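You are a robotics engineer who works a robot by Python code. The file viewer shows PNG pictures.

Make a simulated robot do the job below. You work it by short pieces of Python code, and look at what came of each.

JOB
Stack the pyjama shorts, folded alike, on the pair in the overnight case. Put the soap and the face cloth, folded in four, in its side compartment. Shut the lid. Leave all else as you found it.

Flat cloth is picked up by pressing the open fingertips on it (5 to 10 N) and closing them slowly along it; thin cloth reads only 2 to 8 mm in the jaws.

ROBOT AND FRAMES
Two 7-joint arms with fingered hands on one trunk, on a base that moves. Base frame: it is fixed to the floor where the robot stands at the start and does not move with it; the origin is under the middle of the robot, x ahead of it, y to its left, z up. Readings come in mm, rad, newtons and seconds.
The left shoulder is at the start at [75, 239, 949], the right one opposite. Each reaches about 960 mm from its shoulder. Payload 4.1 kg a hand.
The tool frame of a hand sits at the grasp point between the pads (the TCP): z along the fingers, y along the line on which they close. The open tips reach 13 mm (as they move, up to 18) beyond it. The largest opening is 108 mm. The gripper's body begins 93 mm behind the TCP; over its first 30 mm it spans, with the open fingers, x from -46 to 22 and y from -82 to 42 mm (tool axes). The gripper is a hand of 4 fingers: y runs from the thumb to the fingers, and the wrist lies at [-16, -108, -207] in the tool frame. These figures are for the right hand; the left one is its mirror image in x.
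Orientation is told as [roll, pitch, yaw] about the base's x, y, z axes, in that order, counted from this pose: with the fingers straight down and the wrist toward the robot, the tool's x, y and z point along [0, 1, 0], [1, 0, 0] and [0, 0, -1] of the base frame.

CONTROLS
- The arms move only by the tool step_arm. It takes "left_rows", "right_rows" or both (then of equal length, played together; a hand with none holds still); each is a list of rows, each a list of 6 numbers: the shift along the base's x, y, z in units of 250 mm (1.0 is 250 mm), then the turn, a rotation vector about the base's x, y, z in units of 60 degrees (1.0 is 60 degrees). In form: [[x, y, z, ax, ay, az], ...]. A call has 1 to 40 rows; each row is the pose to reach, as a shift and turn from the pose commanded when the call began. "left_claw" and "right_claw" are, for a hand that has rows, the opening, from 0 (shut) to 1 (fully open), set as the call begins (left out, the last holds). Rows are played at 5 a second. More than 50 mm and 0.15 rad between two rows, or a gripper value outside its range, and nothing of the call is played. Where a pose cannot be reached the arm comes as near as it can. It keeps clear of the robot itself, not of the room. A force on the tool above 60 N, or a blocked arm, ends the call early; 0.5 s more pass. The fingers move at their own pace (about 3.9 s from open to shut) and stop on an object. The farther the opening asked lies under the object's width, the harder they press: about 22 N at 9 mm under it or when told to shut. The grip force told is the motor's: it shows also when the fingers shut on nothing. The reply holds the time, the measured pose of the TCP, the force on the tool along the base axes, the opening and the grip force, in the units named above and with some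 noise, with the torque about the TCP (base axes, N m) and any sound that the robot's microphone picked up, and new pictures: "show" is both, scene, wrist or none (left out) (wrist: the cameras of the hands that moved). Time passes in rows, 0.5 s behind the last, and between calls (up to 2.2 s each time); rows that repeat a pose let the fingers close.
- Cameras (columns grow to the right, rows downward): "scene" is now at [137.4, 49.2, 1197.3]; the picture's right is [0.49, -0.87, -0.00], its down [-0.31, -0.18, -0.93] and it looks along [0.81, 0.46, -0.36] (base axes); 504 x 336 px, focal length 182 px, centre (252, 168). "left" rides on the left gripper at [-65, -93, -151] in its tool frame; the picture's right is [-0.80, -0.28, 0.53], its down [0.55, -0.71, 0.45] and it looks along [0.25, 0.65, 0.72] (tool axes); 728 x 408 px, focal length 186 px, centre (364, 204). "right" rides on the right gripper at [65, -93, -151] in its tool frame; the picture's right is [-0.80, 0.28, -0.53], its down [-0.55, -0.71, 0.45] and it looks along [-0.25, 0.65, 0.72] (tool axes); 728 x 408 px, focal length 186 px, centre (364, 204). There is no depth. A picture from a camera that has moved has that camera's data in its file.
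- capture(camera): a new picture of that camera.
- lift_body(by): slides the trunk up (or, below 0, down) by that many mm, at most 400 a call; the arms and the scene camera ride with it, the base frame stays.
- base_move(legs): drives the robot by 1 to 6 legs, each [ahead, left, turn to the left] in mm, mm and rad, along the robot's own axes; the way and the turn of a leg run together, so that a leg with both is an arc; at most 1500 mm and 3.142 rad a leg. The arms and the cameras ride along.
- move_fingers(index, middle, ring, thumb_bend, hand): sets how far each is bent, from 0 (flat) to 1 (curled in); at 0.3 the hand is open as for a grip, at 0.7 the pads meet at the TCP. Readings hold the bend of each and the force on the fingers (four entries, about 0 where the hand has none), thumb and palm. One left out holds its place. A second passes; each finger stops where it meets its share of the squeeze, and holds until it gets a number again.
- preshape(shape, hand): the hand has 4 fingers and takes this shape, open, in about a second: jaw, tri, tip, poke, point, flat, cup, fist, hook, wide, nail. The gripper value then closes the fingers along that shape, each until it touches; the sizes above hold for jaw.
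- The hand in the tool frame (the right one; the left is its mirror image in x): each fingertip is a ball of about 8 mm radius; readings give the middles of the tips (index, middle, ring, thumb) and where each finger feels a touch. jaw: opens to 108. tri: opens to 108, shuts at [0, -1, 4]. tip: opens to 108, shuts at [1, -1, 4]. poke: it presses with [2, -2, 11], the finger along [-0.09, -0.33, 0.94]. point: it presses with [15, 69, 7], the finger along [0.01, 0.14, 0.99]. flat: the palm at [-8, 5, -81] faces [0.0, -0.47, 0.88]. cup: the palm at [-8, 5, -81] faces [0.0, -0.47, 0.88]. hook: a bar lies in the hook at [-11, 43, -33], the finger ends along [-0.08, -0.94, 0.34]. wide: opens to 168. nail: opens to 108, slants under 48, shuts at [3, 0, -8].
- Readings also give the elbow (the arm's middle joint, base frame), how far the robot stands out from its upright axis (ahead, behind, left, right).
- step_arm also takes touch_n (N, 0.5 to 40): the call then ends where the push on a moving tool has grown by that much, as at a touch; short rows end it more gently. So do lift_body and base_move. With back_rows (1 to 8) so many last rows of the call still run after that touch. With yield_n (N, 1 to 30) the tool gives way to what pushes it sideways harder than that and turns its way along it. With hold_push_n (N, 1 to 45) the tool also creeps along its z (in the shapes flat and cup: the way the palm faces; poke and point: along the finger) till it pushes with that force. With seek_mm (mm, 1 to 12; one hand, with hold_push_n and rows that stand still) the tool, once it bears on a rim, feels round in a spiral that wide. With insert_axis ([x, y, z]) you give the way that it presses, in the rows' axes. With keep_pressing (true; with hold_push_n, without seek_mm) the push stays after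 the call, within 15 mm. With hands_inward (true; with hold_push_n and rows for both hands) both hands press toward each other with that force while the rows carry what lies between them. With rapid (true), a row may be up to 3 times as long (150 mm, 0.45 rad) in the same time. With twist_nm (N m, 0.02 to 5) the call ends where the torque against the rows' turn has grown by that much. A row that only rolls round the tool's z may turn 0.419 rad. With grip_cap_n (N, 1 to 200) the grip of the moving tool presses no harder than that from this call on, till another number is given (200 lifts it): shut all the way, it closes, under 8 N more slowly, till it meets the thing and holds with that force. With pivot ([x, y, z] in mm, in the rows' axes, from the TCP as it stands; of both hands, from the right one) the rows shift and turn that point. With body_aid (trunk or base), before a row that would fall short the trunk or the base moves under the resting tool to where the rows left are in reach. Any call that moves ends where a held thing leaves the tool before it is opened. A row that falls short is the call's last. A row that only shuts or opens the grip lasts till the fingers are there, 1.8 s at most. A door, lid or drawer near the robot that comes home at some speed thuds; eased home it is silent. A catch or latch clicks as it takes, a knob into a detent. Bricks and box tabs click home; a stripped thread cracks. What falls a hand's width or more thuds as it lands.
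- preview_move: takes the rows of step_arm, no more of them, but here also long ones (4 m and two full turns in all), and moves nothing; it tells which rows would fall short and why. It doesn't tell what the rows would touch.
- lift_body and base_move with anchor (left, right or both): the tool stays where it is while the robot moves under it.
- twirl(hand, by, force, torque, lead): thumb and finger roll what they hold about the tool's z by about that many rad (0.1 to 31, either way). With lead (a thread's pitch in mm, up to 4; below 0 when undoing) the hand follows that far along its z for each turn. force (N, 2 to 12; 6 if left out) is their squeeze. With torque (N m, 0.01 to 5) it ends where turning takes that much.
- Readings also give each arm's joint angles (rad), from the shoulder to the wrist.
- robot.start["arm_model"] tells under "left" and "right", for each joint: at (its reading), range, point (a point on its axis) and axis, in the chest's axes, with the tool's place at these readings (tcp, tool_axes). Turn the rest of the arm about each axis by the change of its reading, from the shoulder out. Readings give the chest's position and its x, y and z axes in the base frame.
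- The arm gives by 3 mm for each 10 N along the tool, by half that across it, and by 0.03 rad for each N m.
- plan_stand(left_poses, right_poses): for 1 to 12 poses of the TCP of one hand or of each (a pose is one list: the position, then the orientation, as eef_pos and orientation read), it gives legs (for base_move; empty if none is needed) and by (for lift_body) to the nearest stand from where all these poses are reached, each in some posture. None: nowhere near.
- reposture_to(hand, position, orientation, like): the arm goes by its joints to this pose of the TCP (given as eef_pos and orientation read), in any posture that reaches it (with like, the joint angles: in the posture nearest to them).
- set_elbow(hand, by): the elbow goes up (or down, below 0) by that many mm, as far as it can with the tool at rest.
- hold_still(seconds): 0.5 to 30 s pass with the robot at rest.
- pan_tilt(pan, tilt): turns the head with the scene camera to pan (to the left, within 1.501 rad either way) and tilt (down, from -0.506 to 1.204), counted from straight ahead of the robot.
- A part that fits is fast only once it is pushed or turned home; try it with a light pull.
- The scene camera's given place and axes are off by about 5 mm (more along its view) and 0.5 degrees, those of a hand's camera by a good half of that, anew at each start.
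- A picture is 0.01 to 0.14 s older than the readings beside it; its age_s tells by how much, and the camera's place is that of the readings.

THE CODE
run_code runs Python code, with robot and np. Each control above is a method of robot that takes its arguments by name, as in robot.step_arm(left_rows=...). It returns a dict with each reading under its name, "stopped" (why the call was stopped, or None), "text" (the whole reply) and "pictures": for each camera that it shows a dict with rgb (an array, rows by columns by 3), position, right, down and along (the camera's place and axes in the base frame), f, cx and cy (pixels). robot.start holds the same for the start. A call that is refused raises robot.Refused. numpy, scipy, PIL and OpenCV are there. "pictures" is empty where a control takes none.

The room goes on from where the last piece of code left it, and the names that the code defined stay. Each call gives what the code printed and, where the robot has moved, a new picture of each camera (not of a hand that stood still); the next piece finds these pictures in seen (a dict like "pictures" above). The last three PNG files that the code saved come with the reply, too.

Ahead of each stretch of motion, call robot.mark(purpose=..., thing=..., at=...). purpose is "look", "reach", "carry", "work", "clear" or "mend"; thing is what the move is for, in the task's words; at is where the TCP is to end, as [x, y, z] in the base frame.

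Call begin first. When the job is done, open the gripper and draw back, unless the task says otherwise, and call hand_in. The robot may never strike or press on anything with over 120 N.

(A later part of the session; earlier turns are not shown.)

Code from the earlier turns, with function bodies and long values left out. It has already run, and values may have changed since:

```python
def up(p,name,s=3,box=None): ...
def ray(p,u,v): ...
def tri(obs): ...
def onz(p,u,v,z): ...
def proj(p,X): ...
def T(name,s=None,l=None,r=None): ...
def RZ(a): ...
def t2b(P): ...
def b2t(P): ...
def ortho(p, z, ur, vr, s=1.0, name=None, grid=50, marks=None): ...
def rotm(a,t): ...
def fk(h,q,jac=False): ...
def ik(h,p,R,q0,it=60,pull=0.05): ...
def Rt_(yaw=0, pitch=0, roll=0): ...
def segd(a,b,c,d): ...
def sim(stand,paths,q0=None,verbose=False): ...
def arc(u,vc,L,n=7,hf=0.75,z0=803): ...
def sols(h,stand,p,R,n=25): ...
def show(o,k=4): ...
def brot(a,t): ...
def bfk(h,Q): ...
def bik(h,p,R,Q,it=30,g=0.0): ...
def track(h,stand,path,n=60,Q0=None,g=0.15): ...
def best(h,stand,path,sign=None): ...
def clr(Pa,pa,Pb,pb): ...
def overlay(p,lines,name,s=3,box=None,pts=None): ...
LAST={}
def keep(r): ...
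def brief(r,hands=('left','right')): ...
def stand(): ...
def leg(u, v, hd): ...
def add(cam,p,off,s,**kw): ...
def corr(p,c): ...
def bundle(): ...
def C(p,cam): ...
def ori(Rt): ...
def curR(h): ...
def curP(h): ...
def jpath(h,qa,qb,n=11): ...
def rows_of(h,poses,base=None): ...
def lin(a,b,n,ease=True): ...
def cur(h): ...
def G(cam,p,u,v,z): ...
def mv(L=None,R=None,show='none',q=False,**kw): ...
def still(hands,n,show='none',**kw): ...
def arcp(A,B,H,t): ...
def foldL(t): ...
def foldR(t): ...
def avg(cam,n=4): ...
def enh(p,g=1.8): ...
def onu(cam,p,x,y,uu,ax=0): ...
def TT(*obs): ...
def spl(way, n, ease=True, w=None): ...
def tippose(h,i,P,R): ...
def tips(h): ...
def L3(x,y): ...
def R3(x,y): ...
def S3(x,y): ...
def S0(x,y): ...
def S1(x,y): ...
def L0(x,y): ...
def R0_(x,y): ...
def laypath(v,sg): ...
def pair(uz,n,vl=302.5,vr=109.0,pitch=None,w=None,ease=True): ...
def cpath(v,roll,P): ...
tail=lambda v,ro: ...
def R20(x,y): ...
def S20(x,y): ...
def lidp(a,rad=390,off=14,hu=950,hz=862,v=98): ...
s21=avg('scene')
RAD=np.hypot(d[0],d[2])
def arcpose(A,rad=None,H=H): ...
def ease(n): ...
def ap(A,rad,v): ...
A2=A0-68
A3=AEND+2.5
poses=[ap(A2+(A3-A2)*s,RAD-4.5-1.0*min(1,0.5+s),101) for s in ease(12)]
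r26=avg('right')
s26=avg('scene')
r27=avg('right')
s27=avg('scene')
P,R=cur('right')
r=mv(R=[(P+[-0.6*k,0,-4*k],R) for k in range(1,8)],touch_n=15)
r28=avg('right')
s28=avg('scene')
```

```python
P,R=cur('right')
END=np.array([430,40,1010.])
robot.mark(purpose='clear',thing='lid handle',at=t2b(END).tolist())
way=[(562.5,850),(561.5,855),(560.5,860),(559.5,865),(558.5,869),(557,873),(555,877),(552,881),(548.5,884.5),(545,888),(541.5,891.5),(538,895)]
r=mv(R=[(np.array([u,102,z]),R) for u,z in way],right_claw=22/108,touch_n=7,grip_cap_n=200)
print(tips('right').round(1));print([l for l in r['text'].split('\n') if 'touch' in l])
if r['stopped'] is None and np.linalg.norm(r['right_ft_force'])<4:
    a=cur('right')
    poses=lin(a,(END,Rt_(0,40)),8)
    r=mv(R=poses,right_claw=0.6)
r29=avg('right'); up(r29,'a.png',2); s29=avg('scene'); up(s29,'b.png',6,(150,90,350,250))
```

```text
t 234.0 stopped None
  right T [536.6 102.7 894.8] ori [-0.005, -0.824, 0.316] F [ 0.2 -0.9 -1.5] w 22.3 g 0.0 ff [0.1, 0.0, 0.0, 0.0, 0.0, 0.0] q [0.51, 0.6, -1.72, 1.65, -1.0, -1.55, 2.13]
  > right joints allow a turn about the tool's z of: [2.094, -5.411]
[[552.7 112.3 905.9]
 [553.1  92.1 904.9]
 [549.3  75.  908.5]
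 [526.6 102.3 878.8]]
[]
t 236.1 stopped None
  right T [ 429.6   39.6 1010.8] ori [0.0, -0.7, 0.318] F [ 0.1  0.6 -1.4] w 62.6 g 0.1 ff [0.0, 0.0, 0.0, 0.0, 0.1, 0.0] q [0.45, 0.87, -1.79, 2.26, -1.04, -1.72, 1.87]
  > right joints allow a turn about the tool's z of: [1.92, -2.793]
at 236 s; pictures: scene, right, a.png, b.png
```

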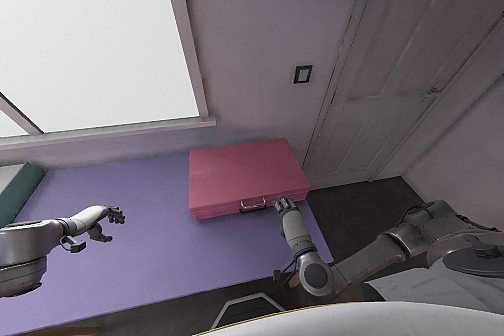

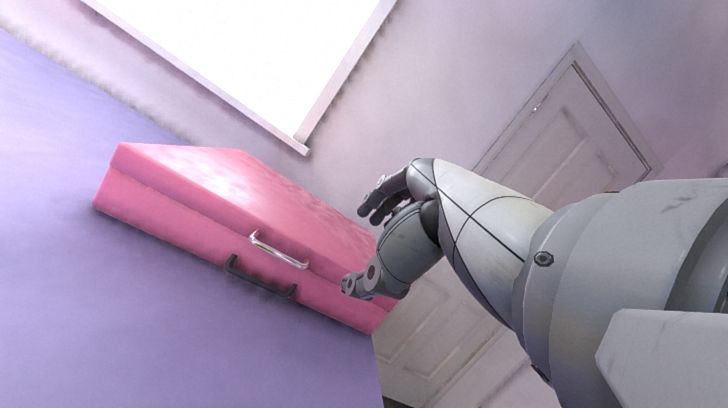

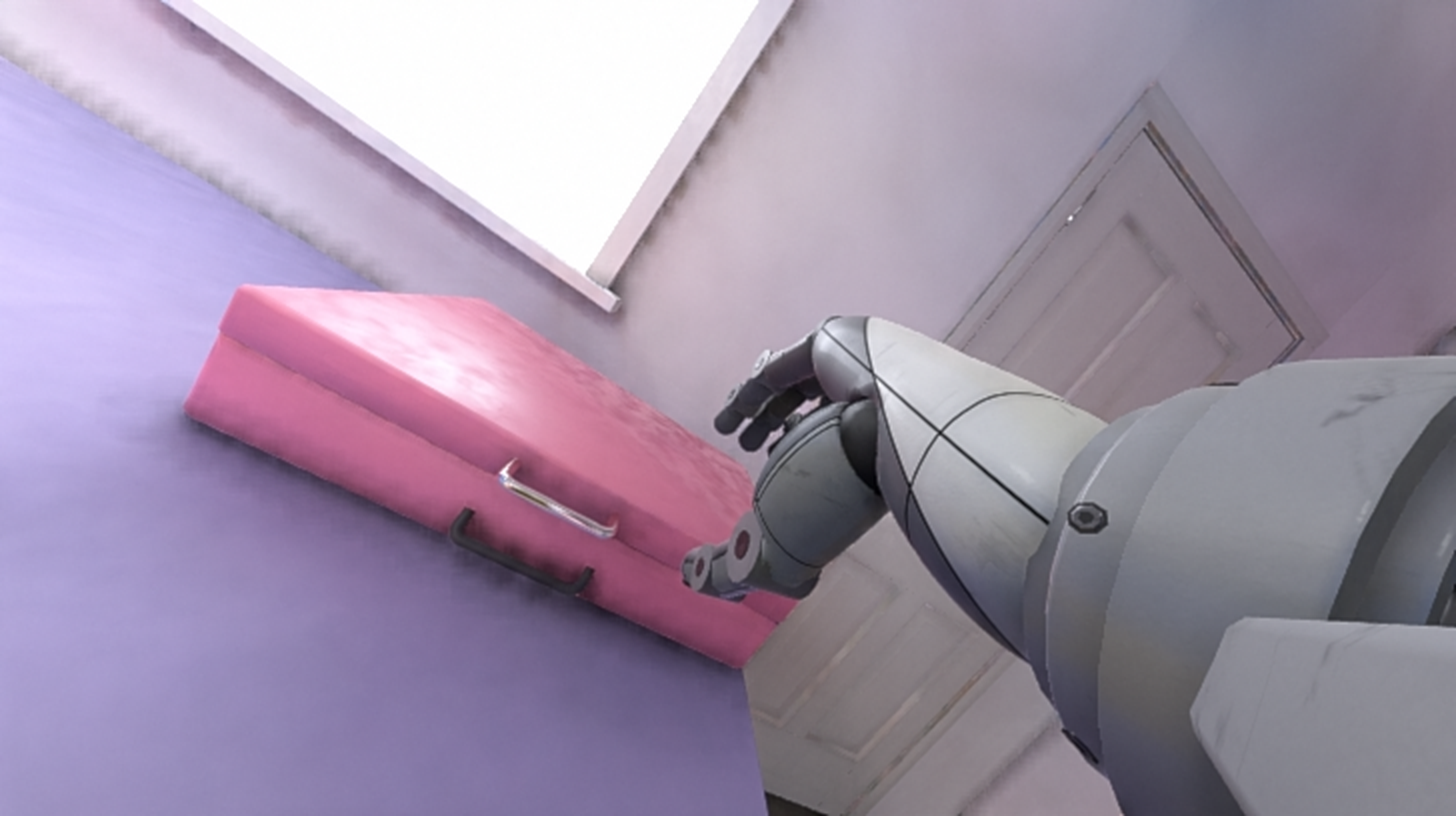

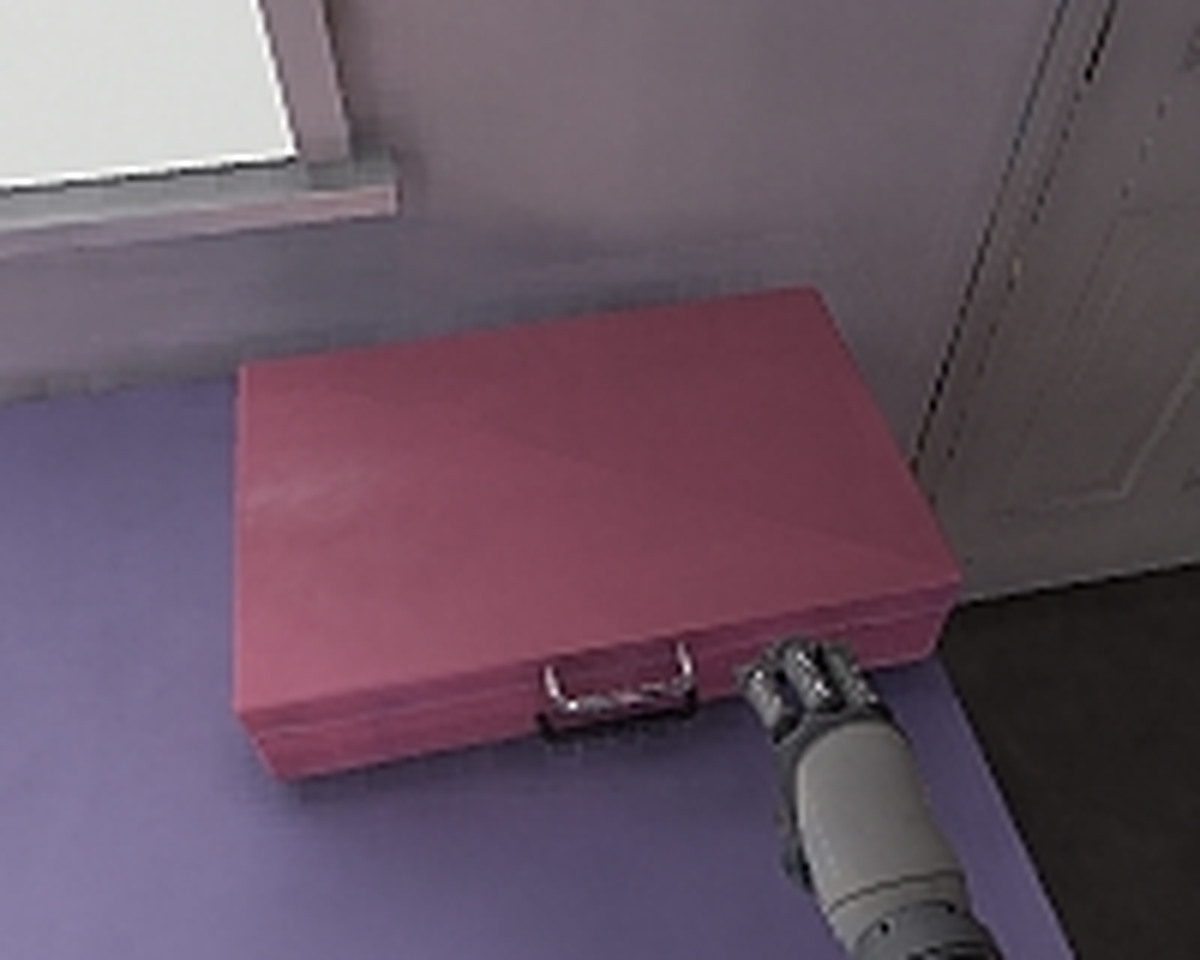

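```python
l29=avg('left'); up(l29,'a.png',2)
for n,p in (('before',s21),('now',s29)):
    up(p,n+'.png',8,(180,170,320,230))
print('lid edge',onu('right',r29,219/2,330/2,588,0).round(1),'lid top',onu('right',r29,240/2,286/2,588,0).round(1),'lid top back',onu('right',r29,482/2,298/2,372,1).round(1))
```

```text
lid edge [588.  372.1 855.9] lid top [588.  372.7 894.6] lid top back [930.1 372.  899.7]
at 236 s; pictures: a.png, before.png, now.png
```

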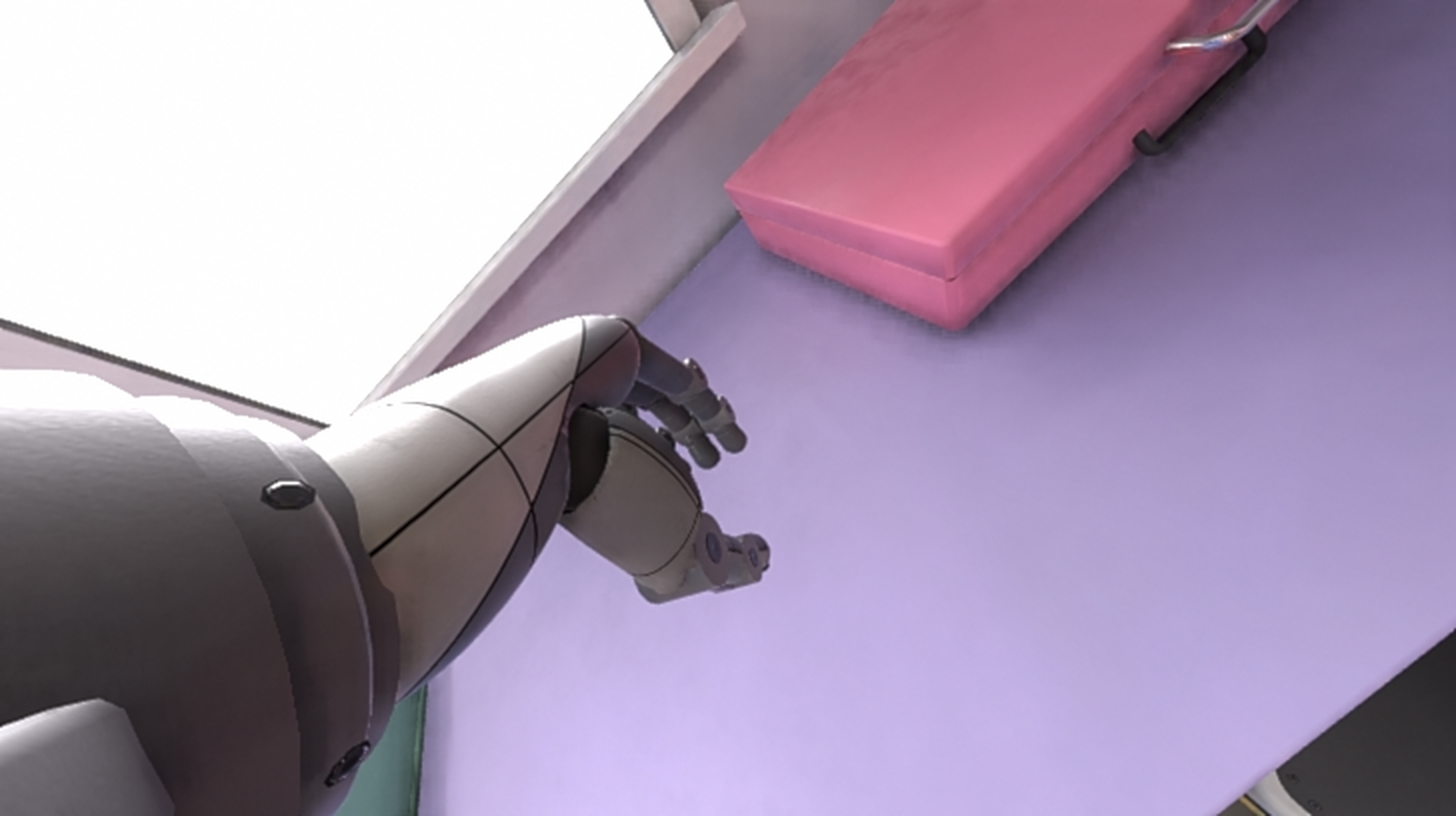

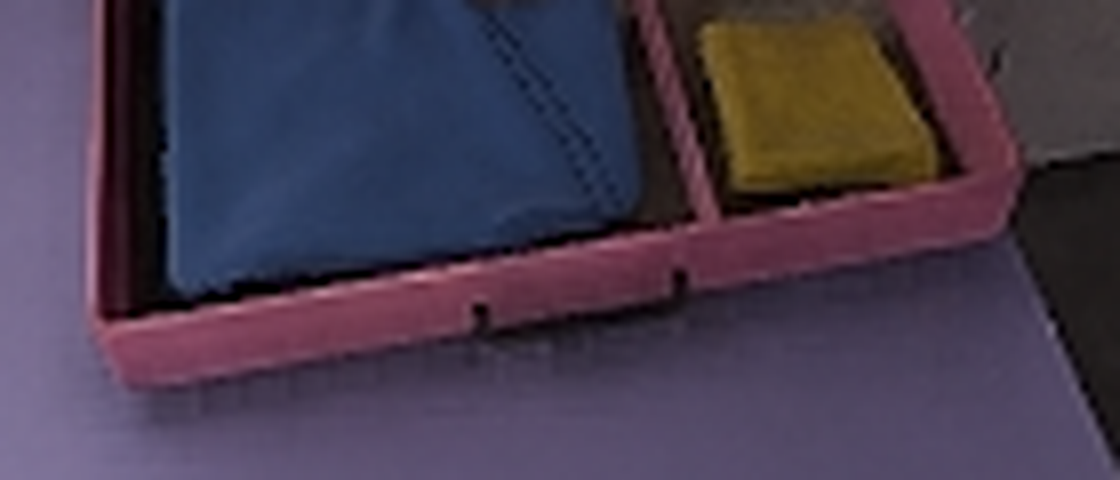

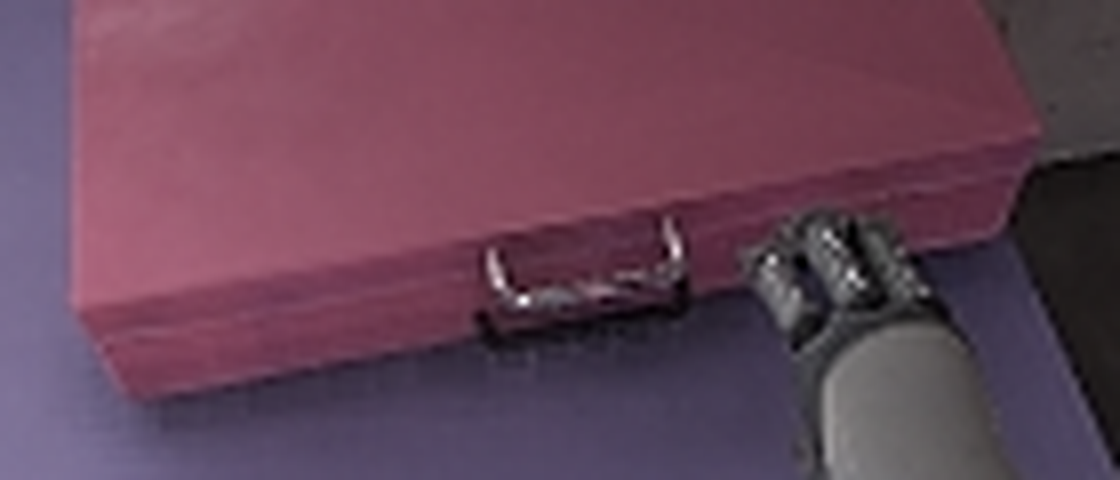

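Request:
hand_in()

```text
Handed in.
```

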